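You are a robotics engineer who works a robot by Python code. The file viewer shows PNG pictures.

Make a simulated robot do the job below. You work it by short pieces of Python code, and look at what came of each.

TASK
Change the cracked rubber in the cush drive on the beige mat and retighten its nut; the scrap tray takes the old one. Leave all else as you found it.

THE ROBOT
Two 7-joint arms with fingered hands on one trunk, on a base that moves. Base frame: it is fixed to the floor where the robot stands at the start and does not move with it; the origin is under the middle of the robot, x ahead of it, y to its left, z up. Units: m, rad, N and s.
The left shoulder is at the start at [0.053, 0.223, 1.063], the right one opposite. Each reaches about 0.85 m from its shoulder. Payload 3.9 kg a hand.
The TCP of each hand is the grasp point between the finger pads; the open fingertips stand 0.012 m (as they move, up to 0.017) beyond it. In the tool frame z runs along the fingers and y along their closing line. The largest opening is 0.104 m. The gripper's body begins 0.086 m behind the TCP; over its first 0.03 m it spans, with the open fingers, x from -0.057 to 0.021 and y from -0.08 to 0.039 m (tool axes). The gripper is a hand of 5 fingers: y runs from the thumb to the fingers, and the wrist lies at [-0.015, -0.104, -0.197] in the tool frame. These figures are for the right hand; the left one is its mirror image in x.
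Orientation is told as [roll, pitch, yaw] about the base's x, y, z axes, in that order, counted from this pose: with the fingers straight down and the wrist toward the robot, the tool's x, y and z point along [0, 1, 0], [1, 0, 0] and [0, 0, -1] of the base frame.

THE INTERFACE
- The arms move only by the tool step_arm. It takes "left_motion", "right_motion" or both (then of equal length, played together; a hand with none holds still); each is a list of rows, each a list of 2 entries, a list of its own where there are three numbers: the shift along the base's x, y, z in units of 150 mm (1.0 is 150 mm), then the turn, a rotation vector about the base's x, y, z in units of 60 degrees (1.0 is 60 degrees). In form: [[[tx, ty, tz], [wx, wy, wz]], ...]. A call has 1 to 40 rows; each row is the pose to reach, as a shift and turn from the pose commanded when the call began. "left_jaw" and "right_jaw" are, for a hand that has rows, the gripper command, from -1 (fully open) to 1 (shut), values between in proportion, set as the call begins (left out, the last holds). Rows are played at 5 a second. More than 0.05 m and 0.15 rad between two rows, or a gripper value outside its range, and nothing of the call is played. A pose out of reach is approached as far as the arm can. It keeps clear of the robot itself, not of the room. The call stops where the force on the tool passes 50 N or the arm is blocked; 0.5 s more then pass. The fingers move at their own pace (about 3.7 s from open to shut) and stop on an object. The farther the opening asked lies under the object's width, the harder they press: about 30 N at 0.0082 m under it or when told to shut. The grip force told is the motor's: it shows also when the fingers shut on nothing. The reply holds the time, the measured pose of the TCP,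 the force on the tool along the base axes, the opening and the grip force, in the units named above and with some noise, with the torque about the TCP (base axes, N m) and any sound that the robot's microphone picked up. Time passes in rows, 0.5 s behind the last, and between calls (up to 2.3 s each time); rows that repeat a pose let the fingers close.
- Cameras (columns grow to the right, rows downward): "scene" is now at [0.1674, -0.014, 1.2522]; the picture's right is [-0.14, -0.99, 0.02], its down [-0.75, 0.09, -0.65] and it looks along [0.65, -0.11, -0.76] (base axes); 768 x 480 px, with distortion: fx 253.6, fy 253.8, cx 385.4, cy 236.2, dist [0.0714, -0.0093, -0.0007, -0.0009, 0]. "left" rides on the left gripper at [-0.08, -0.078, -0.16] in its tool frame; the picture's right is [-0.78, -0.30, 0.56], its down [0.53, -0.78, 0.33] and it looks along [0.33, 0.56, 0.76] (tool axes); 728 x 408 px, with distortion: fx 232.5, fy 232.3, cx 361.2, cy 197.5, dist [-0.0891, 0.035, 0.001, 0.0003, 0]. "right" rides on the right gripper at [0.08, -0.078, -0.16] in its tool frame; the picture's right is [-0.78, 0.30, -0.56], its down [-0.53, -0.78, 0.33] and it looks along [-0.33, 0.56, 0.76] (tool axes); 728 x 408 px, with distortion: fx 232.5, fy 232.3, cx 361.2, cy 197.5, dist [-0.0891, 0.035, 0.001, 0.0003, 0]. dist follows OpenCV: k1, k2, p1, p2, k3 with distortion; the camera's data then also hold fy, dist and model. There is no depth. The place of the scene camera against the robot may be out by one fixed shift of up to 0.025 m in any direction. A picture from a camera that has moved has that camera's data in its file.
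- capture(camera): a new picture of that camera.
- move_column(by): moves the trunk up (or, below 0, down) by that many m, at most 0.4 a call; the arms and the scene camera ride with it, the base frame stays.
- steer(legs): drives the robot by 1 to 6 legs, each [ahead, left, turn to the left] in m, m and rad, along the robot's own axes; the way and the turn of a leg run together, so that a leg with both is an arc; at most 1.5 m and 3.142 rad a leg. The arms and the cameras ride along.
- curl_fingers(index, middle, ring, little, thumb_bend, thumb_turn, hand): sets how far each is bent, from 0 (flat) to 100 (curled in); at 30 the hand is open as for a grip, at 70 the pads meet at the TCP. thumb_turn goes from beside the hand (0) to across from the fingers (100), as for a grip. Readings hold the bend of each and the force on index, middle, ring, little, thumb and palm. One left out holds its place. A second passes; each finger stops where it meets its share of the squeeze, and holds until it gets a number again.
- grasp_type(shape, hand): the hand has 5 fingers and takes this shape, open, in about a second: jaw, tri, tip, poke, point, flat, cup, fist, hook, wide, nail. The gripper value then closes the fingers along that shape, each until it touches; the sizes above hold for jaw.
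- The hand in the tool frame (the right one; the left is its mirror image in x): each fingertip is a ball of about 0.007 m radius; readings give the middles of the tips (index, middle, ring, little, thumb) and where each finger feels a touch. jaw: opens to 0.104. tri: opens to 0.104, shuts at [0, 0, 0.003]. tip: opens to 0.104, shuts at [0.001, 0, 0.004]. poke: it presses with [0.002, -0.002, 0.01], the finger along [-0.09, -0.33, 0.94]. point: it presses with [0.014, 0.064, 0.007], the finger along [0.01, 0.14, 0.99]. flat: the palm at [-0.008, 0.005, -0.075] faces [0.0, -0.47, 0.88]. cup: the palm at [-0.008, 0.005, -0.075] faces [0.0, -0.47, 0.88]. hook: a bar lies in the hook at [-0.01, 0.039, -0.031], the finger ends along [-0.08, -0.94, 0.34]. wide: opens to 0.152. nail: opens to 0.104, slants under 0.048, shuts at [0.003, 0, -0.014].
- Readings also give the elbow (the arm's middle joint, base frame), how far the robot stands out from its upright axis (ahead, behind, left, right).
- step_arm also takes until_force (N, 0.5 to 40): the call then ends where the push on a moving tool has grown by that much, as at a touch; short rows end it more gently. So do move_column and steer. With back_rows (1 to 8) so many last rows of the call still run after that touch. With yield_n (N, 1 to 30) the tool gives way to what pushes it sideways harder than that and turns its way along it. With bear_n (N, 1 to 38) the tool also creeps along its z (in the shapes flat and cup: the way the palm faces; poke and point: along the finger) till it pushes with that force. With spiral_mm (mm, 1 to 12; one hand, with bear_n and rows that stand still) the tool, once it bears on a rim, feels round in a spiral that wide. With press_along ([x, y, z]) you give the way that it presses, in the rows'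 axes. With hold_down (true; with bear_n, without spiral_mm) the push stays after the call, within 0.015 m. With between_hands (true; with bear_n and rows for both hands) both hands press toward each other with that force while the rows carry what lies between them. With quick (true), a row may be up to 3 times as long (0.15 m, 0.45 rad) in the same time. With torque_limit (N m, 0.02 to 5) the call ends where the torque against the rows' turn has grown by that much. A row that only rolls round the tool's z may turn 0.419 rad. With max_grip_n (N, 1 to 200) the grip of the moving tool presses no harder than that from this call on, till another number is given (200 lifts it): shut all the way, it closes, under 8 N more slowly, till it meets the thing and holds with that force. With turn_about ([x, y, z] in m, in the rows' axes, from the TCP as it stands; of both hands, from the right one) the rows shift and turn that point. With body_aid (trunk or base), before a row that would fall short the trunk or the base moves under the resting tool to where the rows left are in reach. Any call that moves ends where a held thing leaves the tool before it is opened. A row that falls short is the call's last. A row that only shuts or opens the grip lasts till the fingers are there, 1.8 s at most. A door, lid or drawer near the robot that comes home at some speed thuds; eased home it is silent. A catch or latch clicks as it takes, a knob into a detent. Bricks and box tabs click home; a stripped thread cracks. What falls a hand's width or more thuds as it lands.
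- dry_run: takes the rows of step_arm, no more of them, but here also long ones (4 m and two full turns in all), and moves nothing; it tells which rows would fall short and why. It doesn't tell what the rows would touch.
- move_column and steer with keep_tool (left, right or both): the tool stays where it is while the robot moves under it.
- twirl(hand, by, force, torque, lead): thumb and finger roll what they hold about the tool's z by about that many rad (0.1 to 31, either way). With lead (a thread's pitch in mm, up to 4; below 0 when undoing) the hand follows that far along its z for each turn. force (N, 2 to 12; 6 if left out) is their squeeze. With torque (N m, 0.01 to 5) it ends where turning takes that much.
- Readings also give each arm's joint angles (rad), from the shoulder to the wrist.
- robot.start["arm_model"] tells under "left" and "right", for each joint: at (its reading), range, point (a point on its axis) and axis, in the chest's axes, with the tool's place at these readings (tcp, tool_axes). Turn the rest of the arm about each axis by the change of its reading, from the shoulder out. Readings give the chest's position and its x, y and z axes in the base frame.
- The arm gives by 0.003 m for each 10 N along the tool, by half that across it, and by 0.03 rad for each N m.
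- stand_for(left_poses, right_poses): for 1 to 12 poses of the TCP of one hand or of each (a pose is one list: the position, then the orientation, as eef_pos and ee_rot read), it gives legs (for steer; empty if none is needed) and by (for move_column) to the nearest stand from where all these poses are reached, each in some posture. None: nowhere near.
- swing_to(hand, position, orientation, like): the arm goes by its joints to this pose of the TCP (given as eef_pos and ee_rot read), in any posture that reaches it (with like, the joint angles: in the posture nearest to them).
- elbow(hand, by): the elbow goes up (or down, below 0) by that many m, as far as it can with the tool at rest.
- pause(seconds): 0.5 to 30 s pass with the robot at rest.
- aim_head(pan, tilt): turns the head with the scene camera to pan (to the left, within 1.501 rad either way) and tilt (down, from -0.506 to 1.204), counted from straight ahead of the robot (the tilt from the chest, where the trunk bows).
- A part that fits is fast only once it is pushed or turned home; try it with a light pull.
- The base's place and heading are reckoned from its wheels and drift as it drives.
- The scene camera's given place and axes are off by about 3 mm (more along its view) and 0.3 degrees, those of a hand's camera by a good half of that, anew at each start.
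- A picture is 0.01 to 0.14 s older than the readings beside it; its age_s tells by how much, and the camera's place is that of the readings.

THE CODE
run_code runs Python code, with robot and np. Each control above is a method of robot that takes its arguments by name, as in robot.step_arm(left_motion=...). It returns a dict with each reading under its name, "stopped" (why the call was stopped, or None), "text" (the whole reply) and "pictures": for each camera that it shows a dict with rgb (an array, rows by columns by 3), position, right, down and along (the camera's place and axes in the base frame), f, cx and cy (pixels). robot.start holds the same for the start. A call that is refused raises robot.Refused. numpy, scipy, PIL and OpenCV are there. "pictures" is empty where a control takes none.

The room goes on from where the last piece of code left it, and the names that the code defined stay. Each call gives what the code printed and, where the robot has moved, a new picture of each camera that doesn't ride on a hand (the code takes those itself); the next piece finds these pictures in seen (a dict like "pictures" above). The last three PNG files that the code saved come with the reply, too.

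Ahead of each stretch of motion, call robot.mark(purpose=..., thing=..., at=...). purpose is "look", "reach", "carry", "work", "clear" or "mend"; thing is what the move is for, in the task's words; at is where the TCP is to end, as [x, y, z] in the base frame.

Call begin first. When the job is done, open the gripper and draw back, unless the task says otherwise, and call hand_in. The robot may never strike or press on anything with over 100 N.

Request:
begin()

```text
The code runs in /workdir/runs/start0.
time_s: 0.0
left_eef_pos: [0.478, 0.2942, 1.0596]
left_ee_rot: [0.0, 0.002, 0.0]
left_force: [-0.5, 0.2, 0.8]
left_moment: [0.02, 0.03, -0.01]
left_width: 0.1035
left_gripper_force: 0.1
left_shape: jaw
left_bend: [30.0, 30.0, 30.0, 30.0, 30.0, 97.0]
left_finger forces: [0.0, 0.0, 0.0, 0.0, 0.1, 0.0]
left_fingertips: [[-0.0063, 0.0579, 0.0038], [0.0109, 0.0584, 0.004], [0.0276, 0.0605, -0.0003], [0.0428, 0.0569, -0.0191], [-0.0005, -0.059, 0.0021]]
left_joint angles: [1.463, 0.881, -0.497, 1.967, 1.155, -2.011, 0.693]
left_elbow: [0.2632, 0.4719, 1.024]
right_eef_pos: [0.4268, -0.0956, 1.1313]
right_ee_rot: [-0.001, 0.003, -0.001]
right_force: [0.6, 0.0, 0.9]
right_moment: [0.0, 0.01, 0.01]
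right_width: 0.1039
right_gripper_force: 0.1
right_shape: jaw
right_bend: [30.0, 30.0, 30.0, 30.0, 30.0, 97.0]
right_finger forces: [0.1, 0.0, 0.0, 0.0, 0.0, 0.0]
right_fingertips: [[0.0063, 0.0581, 0.0028], [-0.0114, 0.0591, 0.0032], [-0.0278, 0.0588, 0.0002], [-0.0436, 0.057, -0.0184], [0.0002, -0.0594, 0.0021]]
right_joint angles: [2.34, 0.604, -1.367, 1.922, 1.614, -1.756, 1.319]
right_elbow: [0.2793, -0.393, 1.2287]
trunk travel left (down, up): [-0.186, 0.205]
robot x, y, heading: [0.0005, -0.0021, 0.001]
stands out: [0.555, 0.42, 0.551, 0.46]
chest position: [0.0155, 0.0004, 1.0692]
chest axes: [[0.9884, -0.0001, -0.1516], [0.0, 1.0, -0.0007], [0.1516, 0.0007, 0.9884]]
head pan, tilt: [-0.145, 0.707]
at 0 s; pictures: scene
```

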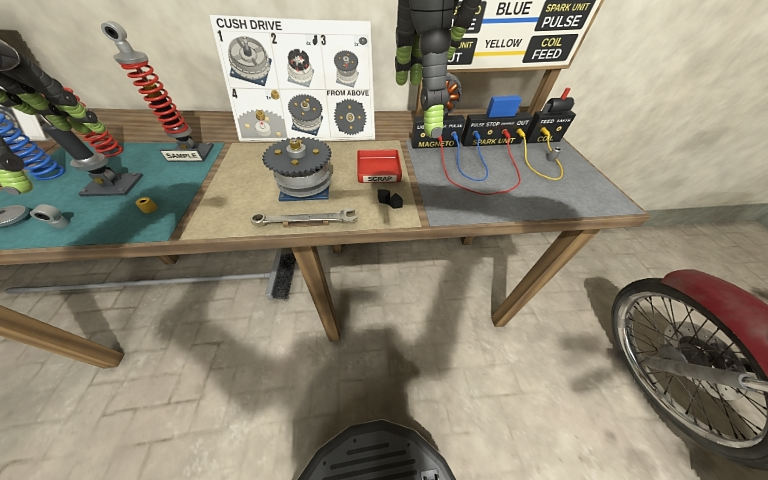

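```python
import cv2, json
from PIL import Image
print({k:(v if k not in('pictures','text') else None) for k,v in robot.start.items()})
p=robot.start['pictures']['scene']
print({k:v for k,v in p.items() if k!='rgb'})
def save(a,n): Image.fromarray(a).save(n)
def crop(p,x0,y0,x1,y1,s,n):
    a=p['rgb'] if isinstance(p,dict) else p
    save(cv2.resize(np.ascontiguousarray(a[y0:y1,x0:x1]),None,fx=s,fy=s,interpolation=cv2.INTER_CUBIC),n)
crop(p,200,5,390,150,7,'a.png')
crop(p,220,125,430,245,6,'b.png')
l=robot.capture(camera='left'); r=robot.capture(camera='right')
print(l.keys())
save(np.vstack([l['pictures']['left']['rgb'],r['pictures']['right']['rgb']]),'c.png')
```

```text
{'stopped': None, 'text': None, 'time_s': 0.0, 'left_eef_pos': [0.478, 0.2942, 1.0596], 'left_ee_rot': [0.0, 0.002, 0.0], 'left_force': [-0.5, 0.2, 0.8], 'left_moment': [0.02, 0.03, -0.01], 'left_width': 0.1035, 'left_gripper_force': 0.1, 'left_shape': 'jaw', 'left_bend': [30.0, 30.0, 30.0, 30.0, 30.0, 97.0], 'left_finger forces': [0.0, 0.0, 0.0, 0.0, 0.1, 0.0], 'left_fingertips': [[-0.0063, 0.0579, 0.0038], [0.0109, 0.0584, 0.004], [0.0276, 0.0605, -0.0003], [0.0428, 0.0569, -0.0191], [-0.0005, -0.059, 0.0021]], 'left_joint angles': [1.463, 0.881, -0.497, 1.967, 1.155, -2.011, 0.693], 'left_elbow': [0.2632, 0.4719, 1.024], 'right_eef_pos': [0.4268, -0.0956, 1.1313], 'right_ee_rot': [-0.001, 0.003, -0.001], 'right_force': [0.6, 0.0, 0.9], 'right_moment': [0.0, 0.01, 0.01], 'right_width': 0.1039, 'right_gripper_force': 0.1, 'right_shape': 'jaw', 'right_bend': [30.0, 30.0, 30.0, 30.0, 30.0, 97.0], 'right_finger forces': [0.1, 0.0, 0.0, 0.0, 0.0, 0.0], 'right_fingertips': [[0.0063, 0.0581, 0.0028], [-0.0114, 0.0591, 0.0032], [-0.0278, 0.0588, 0.0002], [-0.0436, 0.057, -0.0184], [0.0002, -0.0594, 0.0021]],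 'right_joint angles': [2.34, 0.604, -1.367, 1.922, 1.614, -1.756, 1.319], 'right_elbow': [0.2793, -0.393, 1.2287], 'trunk travel left (down, up)': [-0.186, 0.205], 'robot x, y, heading': [0.0005, -0.0021, 0.001], 'stands out': [0.555, 0.42, 0.551, 0.46], 'chest position': [0.0155, 0.0004, 1.0692], 'chest axes': [[0.9884, -0.0001, -0.1516], [0.0, 1.0, -0.0007], [0.1516, 0.0007, 0.9884]], 'head pan, tilt': [-0.145, 0.707], 'pictures': None, 'arm_model': {'left': {'at': [1.46206, 0.88157, -0.49759, 1.96664, 1.15611, -2.01097, 0.6929], 'range': [[-1.15192, 2.96706], [-0.40143, 2.56563], [-2.56563, 2.56563], [0.03491, 2.51327], [-2.86234, 2.86234], [-2.00713, 2.00713], [-3.00197, 3.00197]], 'point': [[0.0382, 0.1527, 0.0005], [0.0382, 0.2223, 0.0006], [0.1003, 0.2981, -0.006], [0.2545, 0.469, -0.0048], [0.2872, 0.425, 0.0774], [0.3244, 0.3061, 0.241], [0.3638, 0.3061, 0.2026]], 'axis': [[0.0001, -1.0, -0.0007], [0.1069, -0.0007, 0.9943], [-0.6322, -0.7719, 0.0674], [0.6233, -0.5583, -0.5475], [-0.1809, 0.5782, -0.7956], [-0.4451, -0.7694, -0.458], [-0.7163, -0.001, 0.6978]], 'slides': [False, False, False, False, False, False, False], 'tcp': [0.4576, 0.2913, 0.0619], 'tool_axes': [[-0.0007, 1.0, 0.0007], [0.9884, 0.0006, 0.1521], [0.1521, 0.0008, -0.9884]]}, 'right': {'at': [2.34066, 0.60441, -1.36729, 1.92108, 1.61495, -1.7551, 1.3186], 'range': [[-1.15192, 2.96706], [-0.40143, 2.56563], [-2.56563, 2.56563], [0.03491, 2.51327], [-2.86234, 2.86234], [-2.00713, 2.00713], [-3.00197, 3.00197]], 'point': [[0.0382, -0.1543, 0.0003], [0.0382, -0.2238, 0.0003], [0.0962, -0.2797, 0.0566], [0.2367, -0.394, 0.1988], [0.2534, -0.3071, 0.2426], [0.2616, -0.1114, 0.3052], [0.301, -0.1113, 0.2668]], 'axis': [[0.0001, -1.0, -0.0007], [0.6972, 0.0006, -0.7169], [0.5899, -0.5686, 0.5733], [-0.7651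, -0.1668, 0.6219], [0.0399, 0.9517, 0.3044], [0.6758, -0.2501, 0.6934], [0.7162, 0.0006, -0.6978]], 'slides': [False, False, False, False, False, False, False], 'tcp': [0.3948, -0.0962, 0.1262], 'tool_axes': [[0.0, 1.0, 0.0009], [0.9884, -0.0001, 0.152], [0.152, 0.0009, -0.9884]]}}}
{'position': array([ 0.1674, -0.014 ,  1.2522]), 'right': array([-0.1424, -0.9896,  0.0226]), 'down': array([-0.7502,  0.093 , -0.6546]), 'along': array([ 0.6456, -0.1102, -0.7557]), 'f': 253.6, 'cx': 385.4, 'cy': 236.2, 'fy': 253.8, 'dist': array([ 0.0714, -0.0093, -0.0007, -0.0009,  0.    ]), 'model': 'radial', 'age_s': 0.046}
dict_keys(['stopped', 'text', 'taken', 'pictures'])
at 0 s; pictures: a.png, b.png, c.png
```

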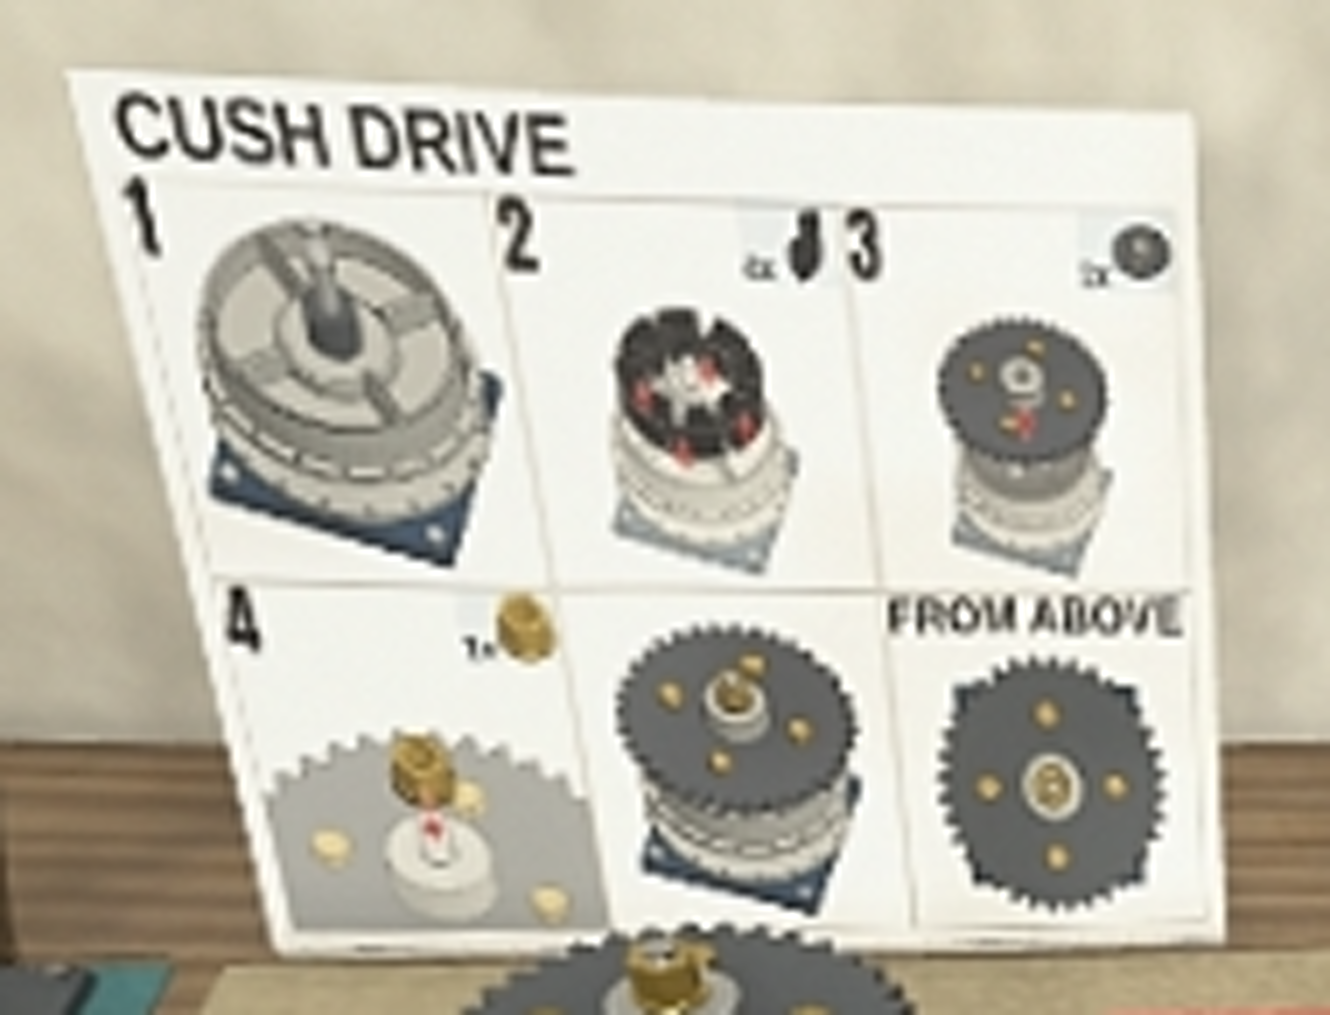

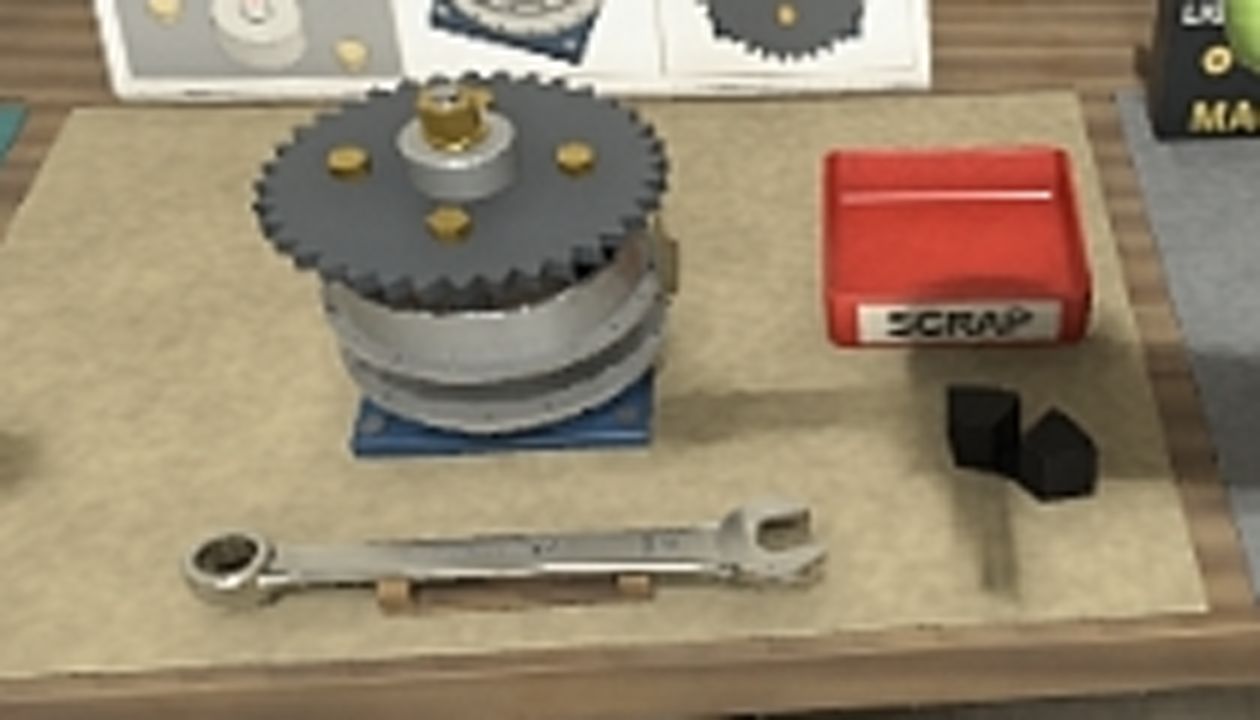

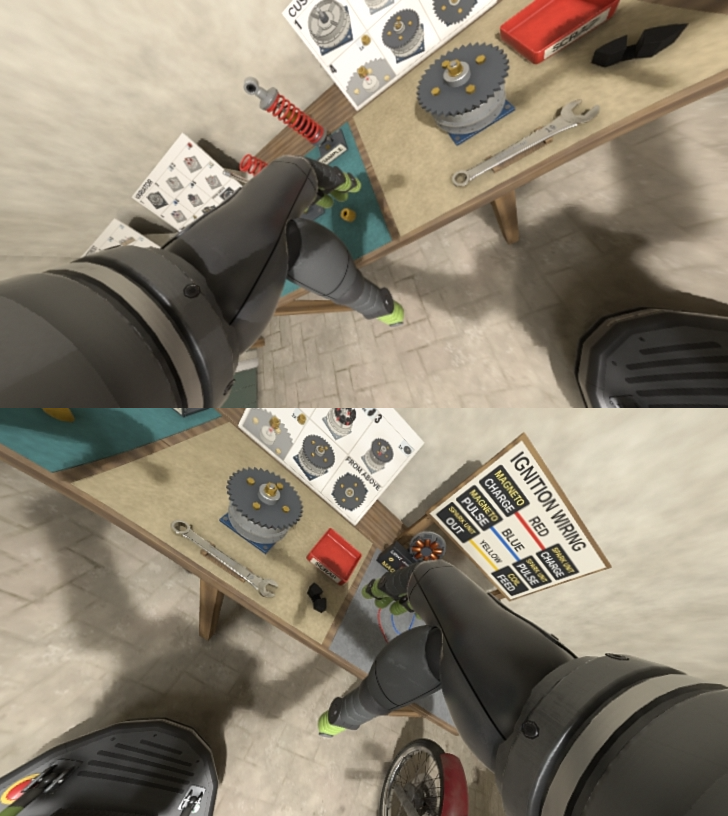

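```python
from scipy.spatial.transform import Rotation as Rot
from scipy.optimize import least_squares
np.set_printoptions(precision=4,suppress=True,linewidth=160)
def K(p): return np.array([[p['f'],0,p['cx']],[0,p.get('fy',p['f']),p['cy']],[0,0,1.]])
def Rc(p): return np.array([p['right'],p['down'],p['along']])
def ray(p,u,v):
    n=cv2.undistortPointsIter(np.array([[[u,v]]],float),K(p),np.array(p['dist'],float),None,None,(3,100,1e-10))[0,0]
    d=Rc(p).T@np.array([n[0],n[1],1.]); return np.array(p['position']),d/np.linalg.norm(d)
def proj(p,X):
    X=np.atleast_2d(np.array(X,float)); c=(X-np.array(p['position']))@Rc(p).T
    return cv2.projectPoints(c,np.zeros(3),np.zeros(3),K(p),np.array(p['dist'],float))[0][:,0]
def onz(p,u,v,z):
    o,d=ray(p,u,v); return o+d*(z-o[2])/d[2]
def tri(obs):
    A=np.zeros((3,3));b=np.zeros(3)
    for p,u,v in obs:
        o,d=ray(p,u,v);M=np.eye(3)-np.outer(d,d);A+=M;b+=M@o
    X=np.linalg.solve(A,b)
    return X,[np.round(proj(p,X)[0]-[u,v],1) for p,u,v in obs]
def cap(c,n=1):
    ps=[robot.capture(camera=c)['pictures'][c] for i in range(n)]
    p=dict(ps[-1]); p['rgb']=np.mean([q['rgb'] for q in ps],0).round().astype(np.uint8)
    for k in('position','right','down','along'): p[k]=np.mean([q[k] for q in ps],0)
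    return p
def zoom(p,x0,y0,x1,y1,s,n=None,pts=None,gamma=1,grid=10,lines=None):
    a=cv2.resize(np.ascontiguousarray(p['rgb'][y0:y1,x0:x1]),None,fx=s,fy=s,interpolation=cv2.INTER_CUBIC)
    if gamma!=1: a=(255*(a/255.)**gamma).astype(np.uint8)
    f=lambda u,v:(int(round((u-x0+.5)*s-.5)),int(round((v-y0+.5)*s-.5)))
    if grid:
        for u in range(-(-x0//grid)*grid,x1,grid):
            X=f(u,0)[0]; cv2.line(a,(X,0),(X,8),(255,255,0),1); cv2.putText(a,str(u),(X-12,20),0,.4,(0,0,255),1)
        for v in range(-(-y0//grid)*grid,y1,grid):
            Y=f(0,v)[1]; cv2.line(a,(0,Y),(8,Y),(255,255,0),1); cv2.putText(a,str(v),(10,Y+4),0,.4,(0,0,255),1)
    if pts is not None:
        for u,v in proj(p,pts): cv2.circle(a,f(u,v),2,(255,0,255),-1)
    if lines is not None:
        for L in lines:
            q=np.array([f(u,v) for u,v in proj(p,L)],np.int32); cv2.polylines(a,[q],False,(0,255,0),1,cv2.LINE_AA)
    if n: save(a,n)
    return a
S0=cap('scene',6);L0=cap('left',6);R0=cap('right',6)
for q in(S0,L0,R0): print(q['position'],q['along'])
zoom(S0,235,125,415,240,8,'a.png');zoom(L0,400,0,700,200,5,'b.png');zoom(R0,160,45,370,215,6,'c.png')
```

```text
[ 0.1674 -0.014   1.2522] [ 0.6456 -0.1102 -0.7557]
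[0.4015 0.2131 1.2187] [ 0.5543  0.3349 -0.762 ]
[ 0.3502 -0.0153  1.2937] [ 0.555  -0.3366 -0.7607]
at 0 s; pictures: a.png, b.png, c.png
```

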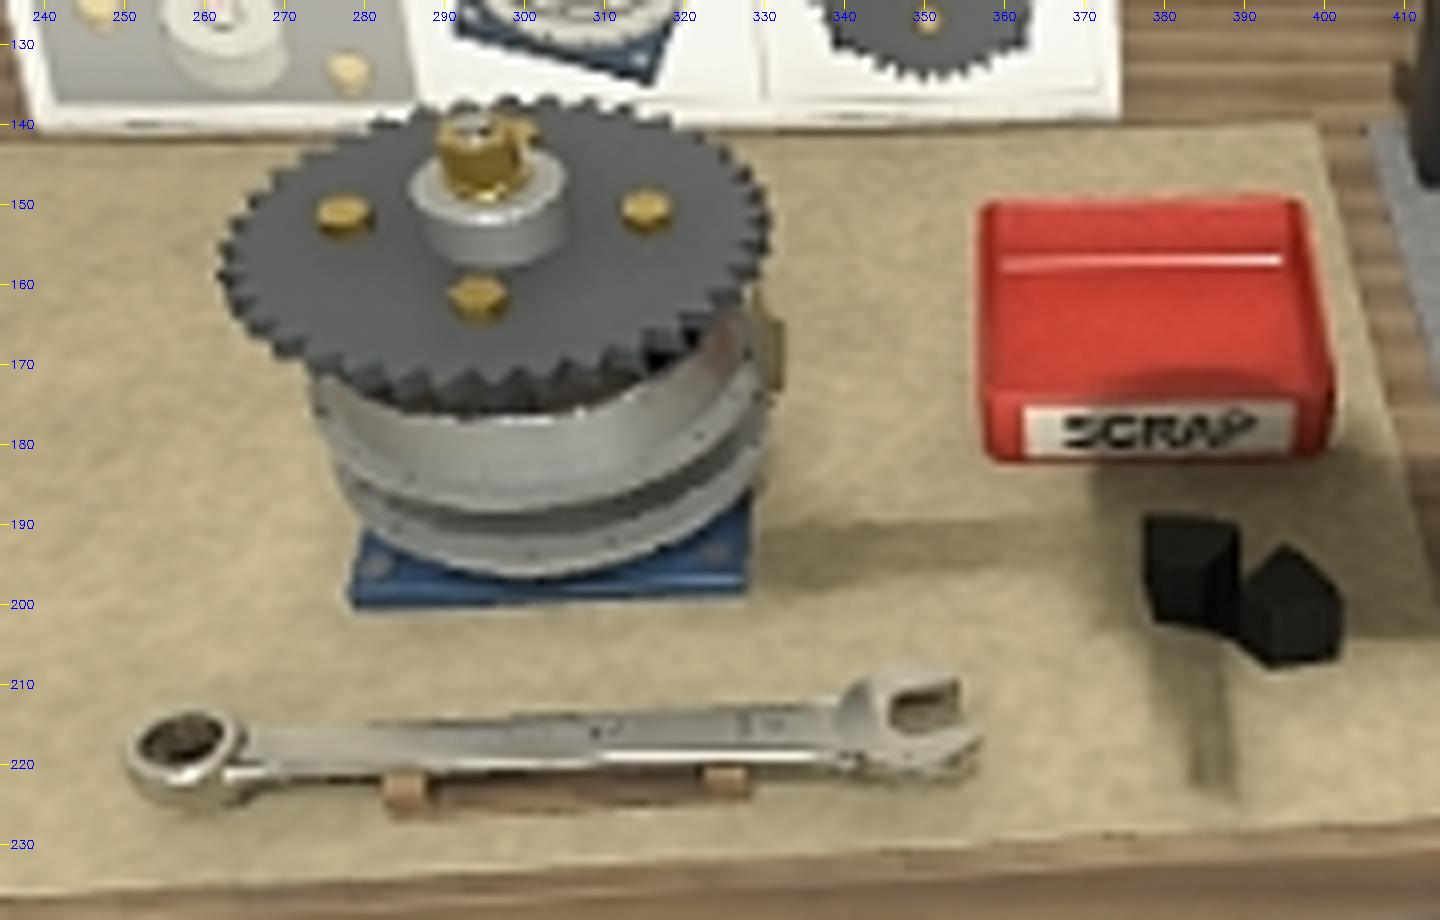

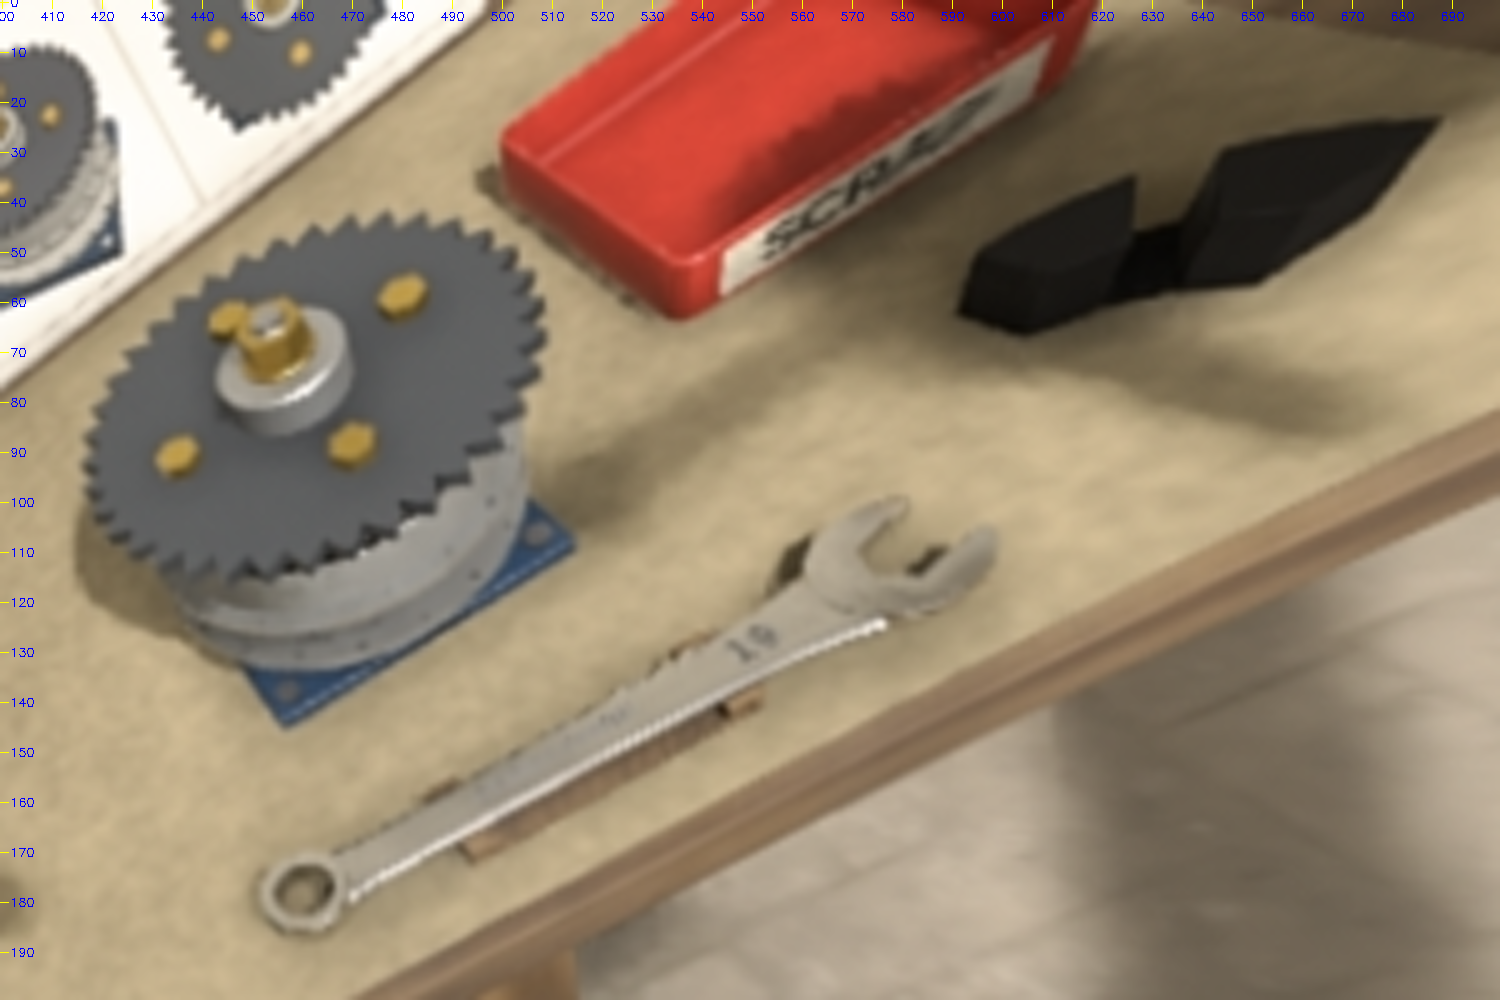

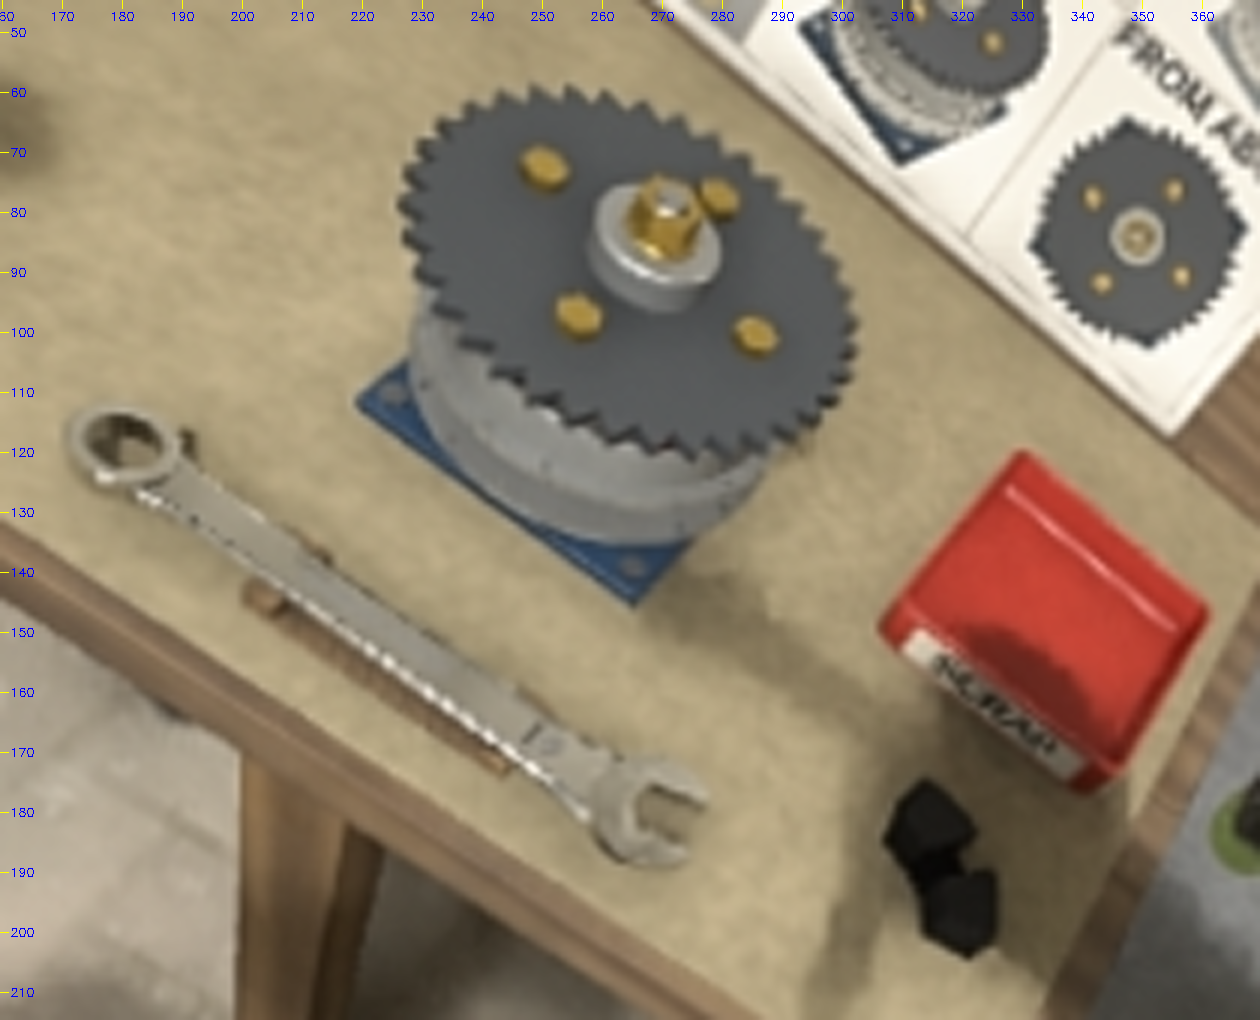

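```python
def Z(x0,y0,s): return lambda X,Y:(x0+(X+.5)/s-.5,y0+(Y+.5)/s-.5)
zs,zl,zr=Z(235,125,8),Z(400,0,5),Z(160,45,6)
F={'stud':((474,126),(266,317),(672,199)),
'bL':((344,213),(177,454),(545,165)),'bF':((478,296),(352,442),(579,312)),'bR':((646,207),(402,294),(756,333)),
'plateL':((351,609),(285,728),(356,405)),'plateR':((748,593),(576,547),(634,607)),
'sL':((375,565),(287,690),(394,391)),'sR':((716,551),(537,534),(632,566)),
'ring':((182,741),(302,888),(123,439)),
'jawtipA':((958,672),(904,497),(708,795)),'jawtipB':((985,729),(995,528),(690,845)),
'trayBL':((985,203),(503,138),(1023,452)),'trayFL':((983,392),(680,260),(884,622)),
'19':((760,724),(752,642),(543,740))}
obs={k:[(S0,*zs(*v[0])),(L0,*zl(*v[1])),(R0,*zr(*v[2]))] for k,v in F.items()}
for k,o in obs.items():
    X,e=tri(o[1:]); print(k,X,e, proj(S0,X)[0]-o[0][1:])
def res(x):
    S=dict(S0);S['position']=S0['position']+x[:3]
    return np.concatenate([proj(S,tri(o[1:])[0])[0]-o[0][1:] for o in obs.values()])
s=least_squares(res,np.zeros(3),loss='soft_l1');print(s.x,s.fun)
```

```text
stud [0.7339 0.1011 0.929 ] [array([-0.4, -0.5]), array([-0.2,  0.4])] [4.3545 8.247 ]
bL [0.7356 0.1443 0.9033] [array([-0.6, -0.8]), array([-0.4,  0.7])] [4.3684 7.7413]
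bF [0.6905 0.1032 0.9036] [array([-0.6, -0.8]), array([-0.4,  0.7])] [4.387  7.5489]
bR [0.7325 0.0582 0.9024] [array([-0.6, -0.8]), array([-0.4,  0.6])] [4.0157 7.8954]
plateL [0.6758 0.1627 0.8072] [array([-0.3, -0.4]), array([-0.3,  0.3])] [4.4558 6.1319]
plateR [0.6724 0.0438 0.8042] [array([-0.2, -0.3]), array([-0.2,  0.2])] [3.4262 6.4144]
sL [0.6843 0.1544 0.8159] [array([-0.3, -0.5]), array([-0.3,  0.4])] [4.3137 6.4949]
sR [0.6812 0.0526 0.8133] [array([-0.3, -0.5]), array([-0.3,  0.4])] [3.4083 6.9828]
ring [0.6017 0.1938 0.8274] [array([-0.2, -0.3]), array([-0.2,  0.2])] [4.5084 6.296 ]
jawtipA [ 0.6097 -0.0186  0.8221] [array([-0.4, -0.6]), array([-0.3,  0.4])] [2.7638 6.5383]
jawtipB [ 0.5855 -0.0229  0.825 ] [array([-1. , -1.4]), array([-0.7,  0.9])] [1.8897 5.6051]
trayBL [ 0.8473 -0.0479  0.8284] [array([-0.5, -0.7]), array([-0.3,  0.5])] [3.2954 7.199 ]
trayFL [ 0.7255 -0.0373  0.8299] [array([2. , 2.5]), array([ 1.2, -2. ])] [3.3161 8.6489]
19 [0.5946 0.038  0.8202] [array([-0.2, -0.2]), array([-0.1,  0.1])] [3.7338 7.1105]
[-0.0049 -0.0056 -0.0177] [-0.0405 -0.0583 -0.2418 -0.144  -0.024  -0.4042  0.2533  0.1724  0.1884 -0.3754  0.1699  0.0723  0.0942 -0.1091  0.0612  0.5268 -0.7074 -0.6584 -0.2409
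 -0.0816 -1.1514 -1.0868  0.9214  0.9563  0.6711  2.1371  0.1892  0.4475]
at 0 s; pictures: none, as the robot has not moved
```

```python
AM=robot.start['arm_model']
R_0=np.array([[0,1,0],[1,0,0],[0,0,-1.]]).T
def Rt(rpy): return Rot.from_euler('xyz',rpy).as_matrix()@R_0
def rpy_of(R): return Rot.from_matrix(R@R_0.T).as_euler('xyz')
def fk(h,q,st):
    m=AM[h];R=np.eye(3);t=np.zeros(3);pts=[]
    for i in range(7):
        a=np.array(m['axis'][i]);p=np.array(m['point'][i]);pts.append(R@p+t)
        Ri=Rot.from_rotvec(a/np.linalg.norm(a)*(q[i]-m['at'][i])).as_matrix()
        t=R@(p-Ri@p)+t;R=R@Ri
    C=np.array(st['chest axes']).T;c=np.array(st['chest position'])
    return C@(R@np.array(m['tcp'])+t)+c, C@R@np.array(m['tool_axes']).T, np.array(pts)@C.T+c
def ik(h,P,rpy,st,q0=None,w=0.003):
    rg=np.array(AM[h]['range']);mid=rg.mean(1);hw=(rg[:,1]-rg[:,0])/2
    q0=np.clip(st[h+'_joint angles'] if q0 is None else q0,rg[:,0]+.01,rg[:,1]-.01);Rg=Rt(rpy)
    def f(q):
        p,R,_=fk(h,q,st);return np.r_[p-P,.3*Rot.from_matrix(R@Rg.T).as_rotvec(),w*((q-mid)/hw)**3]
    s=least_squares(f,q0,bounds=(rg[:,0],rg[:,1]),max_nfev=60)
    return s.x,np.linalg.norm(s.fun[:6]),np.min(np.minimum(s.x-rg[:,0],rg[:,1]-s.x))
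st=robot.start
print(fk('left',st['left_joint angles'],st)[:2])
print('base front',onz(S0,375,420,0.25),onz(S0,375,420,0.1),'leg',onz(S0,335,340,0),onz(S0,305,250,0.76),'edge',onz(S0,300,240,.82), 'broom',onz(S0,280,298,0.02))
Sx=dict(S0);Sx['position']=S0['position']+s.x
print('rubber',onz(Sx,383,192,.83),onz(Sx,396,197,.83),'tray',onz(Sx,378,162,.83))
T=[('right',[.597,.09,.825],0),('right',[.68,.01,.92],-.5),('right',[.785,.01,.92],.5),('right',[.66,-.1,.82],0),('right',[.66,-.1,.82],1),('right',[.78,-.09,.87],.5),('right',[.77,.14,.88],.8),('right',[.70,.14,.88],-.8),('right',[.70,.14,.88],.8),('right',[.78,.1,.88],0),('right',[.73,.14,.88],1.57),('left',[.734,.101,.92],-.5),('left',[.734,.101,.92],0),('left',[.734,.101,1.0],-.5),('left',[.66,.27,.82],-.5)]
for dx,dy in[(0.1,0),(0.15,0.05),(0.2,0.05),(0.2,0.1),(0.25,.1)]:
    print(dx,dy,[ (round(e,3),round(m,2)) for q,e,m in [ik(h,np.array(P)-[dx,dy,0],[0,0,y],st) for h,P,y in T]])
print(robot.stand_for(left_poses=[P+[0,0,y] for h,P,y in T if h=='left'],right_poses=[P+[0,0,y] for h,P,y in T if h=='right'])['text'])
```

```text
(array([0.4773, 0.2916, 1.0614]), array([[-0.0008,  1.    ,  0.0027],
       [ 1.    ,  0.0009,  0.0001],
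       [ 0.0001,  0.0027, -1.    ]]))
base front [ 0.27  -0.019  0.25 ] [ 0.2854 -0.0197  0.1   ] leg [0.6206 0.1341 0.    ] [0.5681 0.1131 0.76  ] edge [0.5487 0.1099 0.82  ] broom [0.8676 0.4093 0.02  ]
rubber [ 0.6522 -0.0933  0.83  ] [ 0.6298 -0.1222  0.83  ] tray [ 0.7824 -0.0972  0.83  ]
0.1 0 [(np.float64(0.0), np.float64(0.46)), (np.float64(0.0), np.float64(0.44)), (np.float64(0.0), np.float64(0.56)), (np.float64(0.0), np.float64(0.66)), (np.float64(0.0), np.float64(0.9)), (np.float64(0.0), np.float64(0.81)), (np.float64(0.0), np.float64(0.17)), (np.float64(0.02), np.float64(0.0)), (np.float64(0.0), np.float64(0.4)), (np.float64(0.0), np.float64(0.2)), (np.float64(0.012), np.float64(0.05)), (np.float64(0.0), np.float64(0.83)), (np.float64(0.0), np.float64(0.68)), (np.float64(0.0), np.float64(0.75)), (np.float64(0.0), np.float64(0.78))]
0.15 0.05 [(np.float64(0.0), np.float64(0.51)), (np.float64(0.0), np.float64(0.44)), (np.float64(0.0), np.float64(0.81)), (np.float64(0.0), np.float64(0.46)), (np.float64(0.0), np.float64(0.68)), (np.float64(0.0), np.float64(0.88)), (np.float64(0.0), np.float64(0.5)), (np.float64(0.0), np.float64(0.16)), (np.float64(0.0), np.float64(0.62)), (np.float64(0.0), np.float64(0.49)), (np.float64(0.0), np.float64(0.46)), (np.float64(0.0), np.float64(0.8)), (np.float64(0.0), np.float64(0.63)), (np.float64(0.0), np.float64(0.73)), (np.float64(0.0), np.float64(0.53))]
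0.2 0.05 [(np.float64(0.0), np.float64(0.41)), (np.float64(0.0), np.float64(0.43)), (np.float64(0.0), np.float64(0.8)), (np.float64(0.0), np.float64(0.27)), (np.float64(0.0), np.float64(0.48)), (np.float64(0.0), np.float64(0.8)), (np.float64(0.0), np.float64(0.59)), (np.float64(0.0), np.float64(0.18)), (np.float64(0.0), np.float64(0.67)), (np.float64(0.0), np.float64(0.55)), (np.float64(0.0), np.float64(0.57)), (np.float64(0.0), np.float64(0.67)), (np.float64(0.0), np.float64(0.6)), (np.float64(0.0), np.float64(0.71)), (np.float64(0.0), np.float64(0.35))]
0.2 0.1 [(np.float64(0.0), np.float64(0.28)), (np.float64(0.0), np.float64(0.42)), (np.float64(0.0), np.float64(0.81)), (np.float64(0.0), np.float64(0.25)), (np.float64(0.0), np.float64(0.51)), (np.float64(0.0), np.float64(0.8)), (np.float64(0.0), np.float64(0.73)), (np.float64(0.0), np.float64(0.33)), (np.float64(0.0), np.float64(0.72)), (np.float64(0.0), np.float64(0.63)), (np.float64(0.0), np.float64(0.71)), (np.float64(0.0), np.float64(0.74)), (np.float64(0.0), np.float64(0.59)), (np.float64(0.0), np.float64(0.72)), (np.float64(0.0), np.float64(0.33))]
0.25 0.1 [(np.float64(0.0), np.float64(0.15)), (np.float64(0.0), np.float64(0.34)), (np.float64(0.0), np.float64(0.64)), (np.float64(0.0), np.float64(0.08)), (np.float64(0.0), np.float64(0.32)), (np.float64(0.0), np.float64(0.59)), (np.float64(0.0), np.float64(0.79)), (np.float64(0.0), np.float64(0.32)), (np.float64(0.0), np.float64(0.53)), (np.float64(0.0), np.float64(0.59)), (np.float64(0.0), np.float64(0.79)), (np.float64(0.0), np.float64(0.55)), (np.float64(0.0), np.float64(0.56)), (np.float64(0.0), np.float64(0.63)), (np.float64(0.0), np.float64(0.15))]
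legs: [[0.225, 0.075, 0.0]]
by: 0.0
at 0 s; pictures: scene
```

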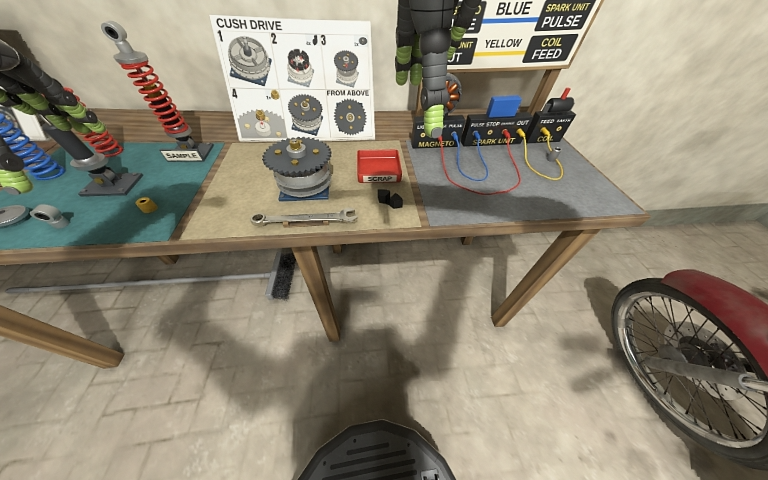

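```python
print(onz(Sx,200,152,.81),onz(Sx,105,152,.81),onz(Sx,110,185,.81))
robot.mark(purpose='reach',thing='spanner and cush drive on the beige mat',at=[0.597,-0.046,1.131])
st=robot.steer(legs=[[0.17,0.05,0]]);print(st['text'])
S1=cap('scene',6);L1=cap('left',6);R1=cap('right',6)
save(np.vstack([L1['rgb'],R1['rgb']]),'c.png')
```

```text
[0.9046 0.3986 0.81  ] [0.9158 0.6282 0.81  ] [0.7659 0.549  0.81  ]
time_s: 2.2
left_eef_pos: [0.6496, 0.3415, 1.0586]
left_ee_rot: [-0.001, 0.002, -0.002]
left_force: [-0.6, -0.6, 0.0]
left_moment: [-0.02, -0.01, -0.03]
left_width: 0.1035
left_gripper_force: 0.0
left_shape: jaw
left_bend: [30.0, 30.0, 30.0, 30.0, 30.0, 97.0]
left_finger forces: [0.1, 0.0, 0.0, 0.0, 0.0, 0.1]
left_fingertips: [[-0.0063, 0.0579, 0.0038], [0.0109, 0.0584, 0.004], [0.0276, 0.0605, -0.0003], [0.0428, 0.0569, -0.0191], [-0.0005, -0.059, 0.0021]]
left_joint angles: [1.461, 0.881, -0.497, 1.967, 1.157, -2.012, 0.695]
left_elbow: [0.4366, 0.519, 1.0255]
right_eef_pos: [0.5967, -0.0455, 1.1319]
right_ee_rot: [-0.003, 0.003, -0.002]
right_force: [0.0, 0.1, 1.0]
right_moment: [0.0, -0.03, -0.01]
right_width: 0.1039
right_gripper_force: 0.1
right_shape: jaw
right_bend: [30.0, 30.0, 30.0, 30.0, 30.0, 97.0]
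right_finger forces: [0.0, 0.0, 0.1, 0.1, 0.0, 0.0]
right_fingertips: [[0.0063, 0.0581, 0.0028], [-0.0114, 0.0591, 0.0032], [-0.0278, 0.0588, 0.0002], [-0.0436, 0.057, -0.0184], [0.0002, -0.0594, 0.0021]]
right_joint angles: [2.34, 0.604, -1.367, 1.92, 1.616, -1.756, 1.318]
right_elbow: [0.4482, -0.3419, 1.2307]
trunk travel left (down, up): [-0.186, 0.205]
robot x, y, heading: [0.1683, 0.049, -0.004]
stands out: [0.554, 0.42, 0.551, 0.46]
chest position: [0.1855, 0.0513, 1.0694]
chest axes: [[0.9885, -0.0023, -0.1513], [0.0022, 1.0, -0.0007], [0.1513, 0.0004, 0.9885]]
head pan, tilt: [-0.145, 0.707]
at 2 s; pictures: scene, c.png
```

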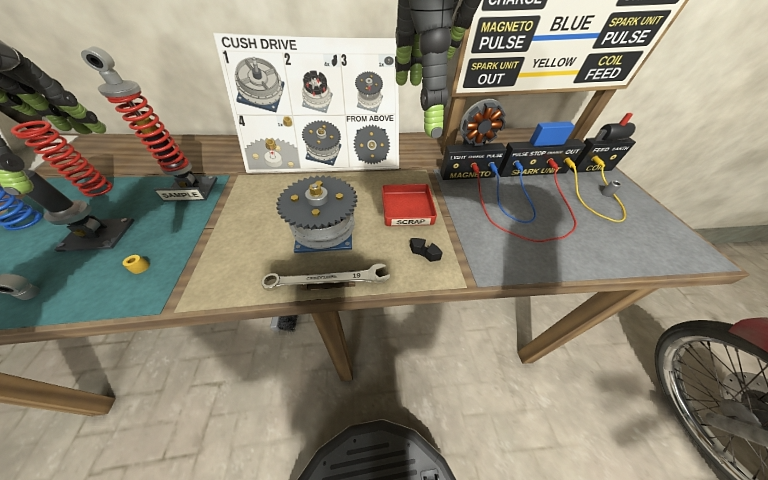

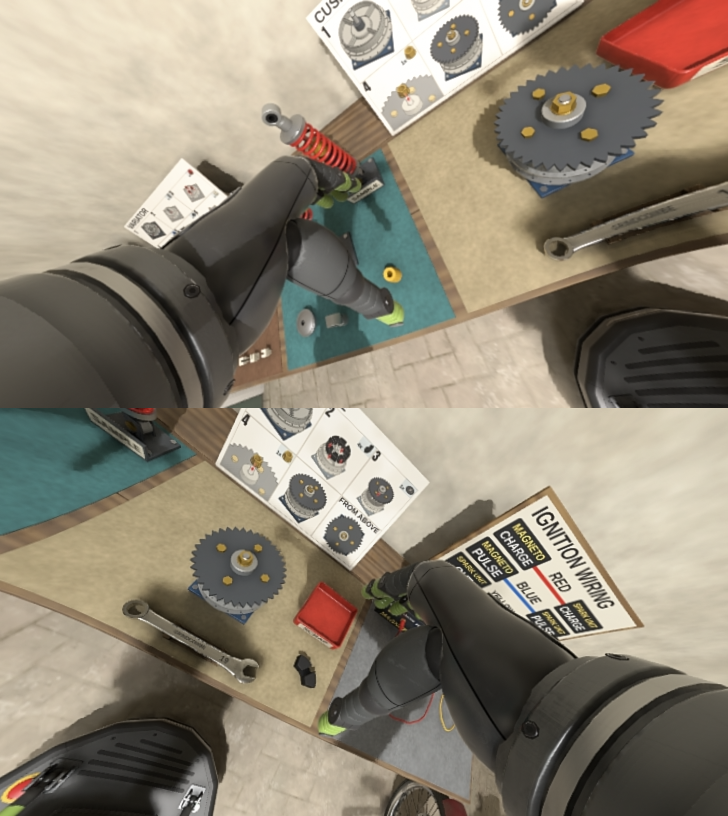

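```python
zoom(S1,255,170,450,295,8,'a.png');zoom(L1,490,55,728,275,6,'b.png');zoom(R1,115,110,365,290,6,'c.png')
```

```text
at 2 s; pictures: a.png, b.png, c.png
```

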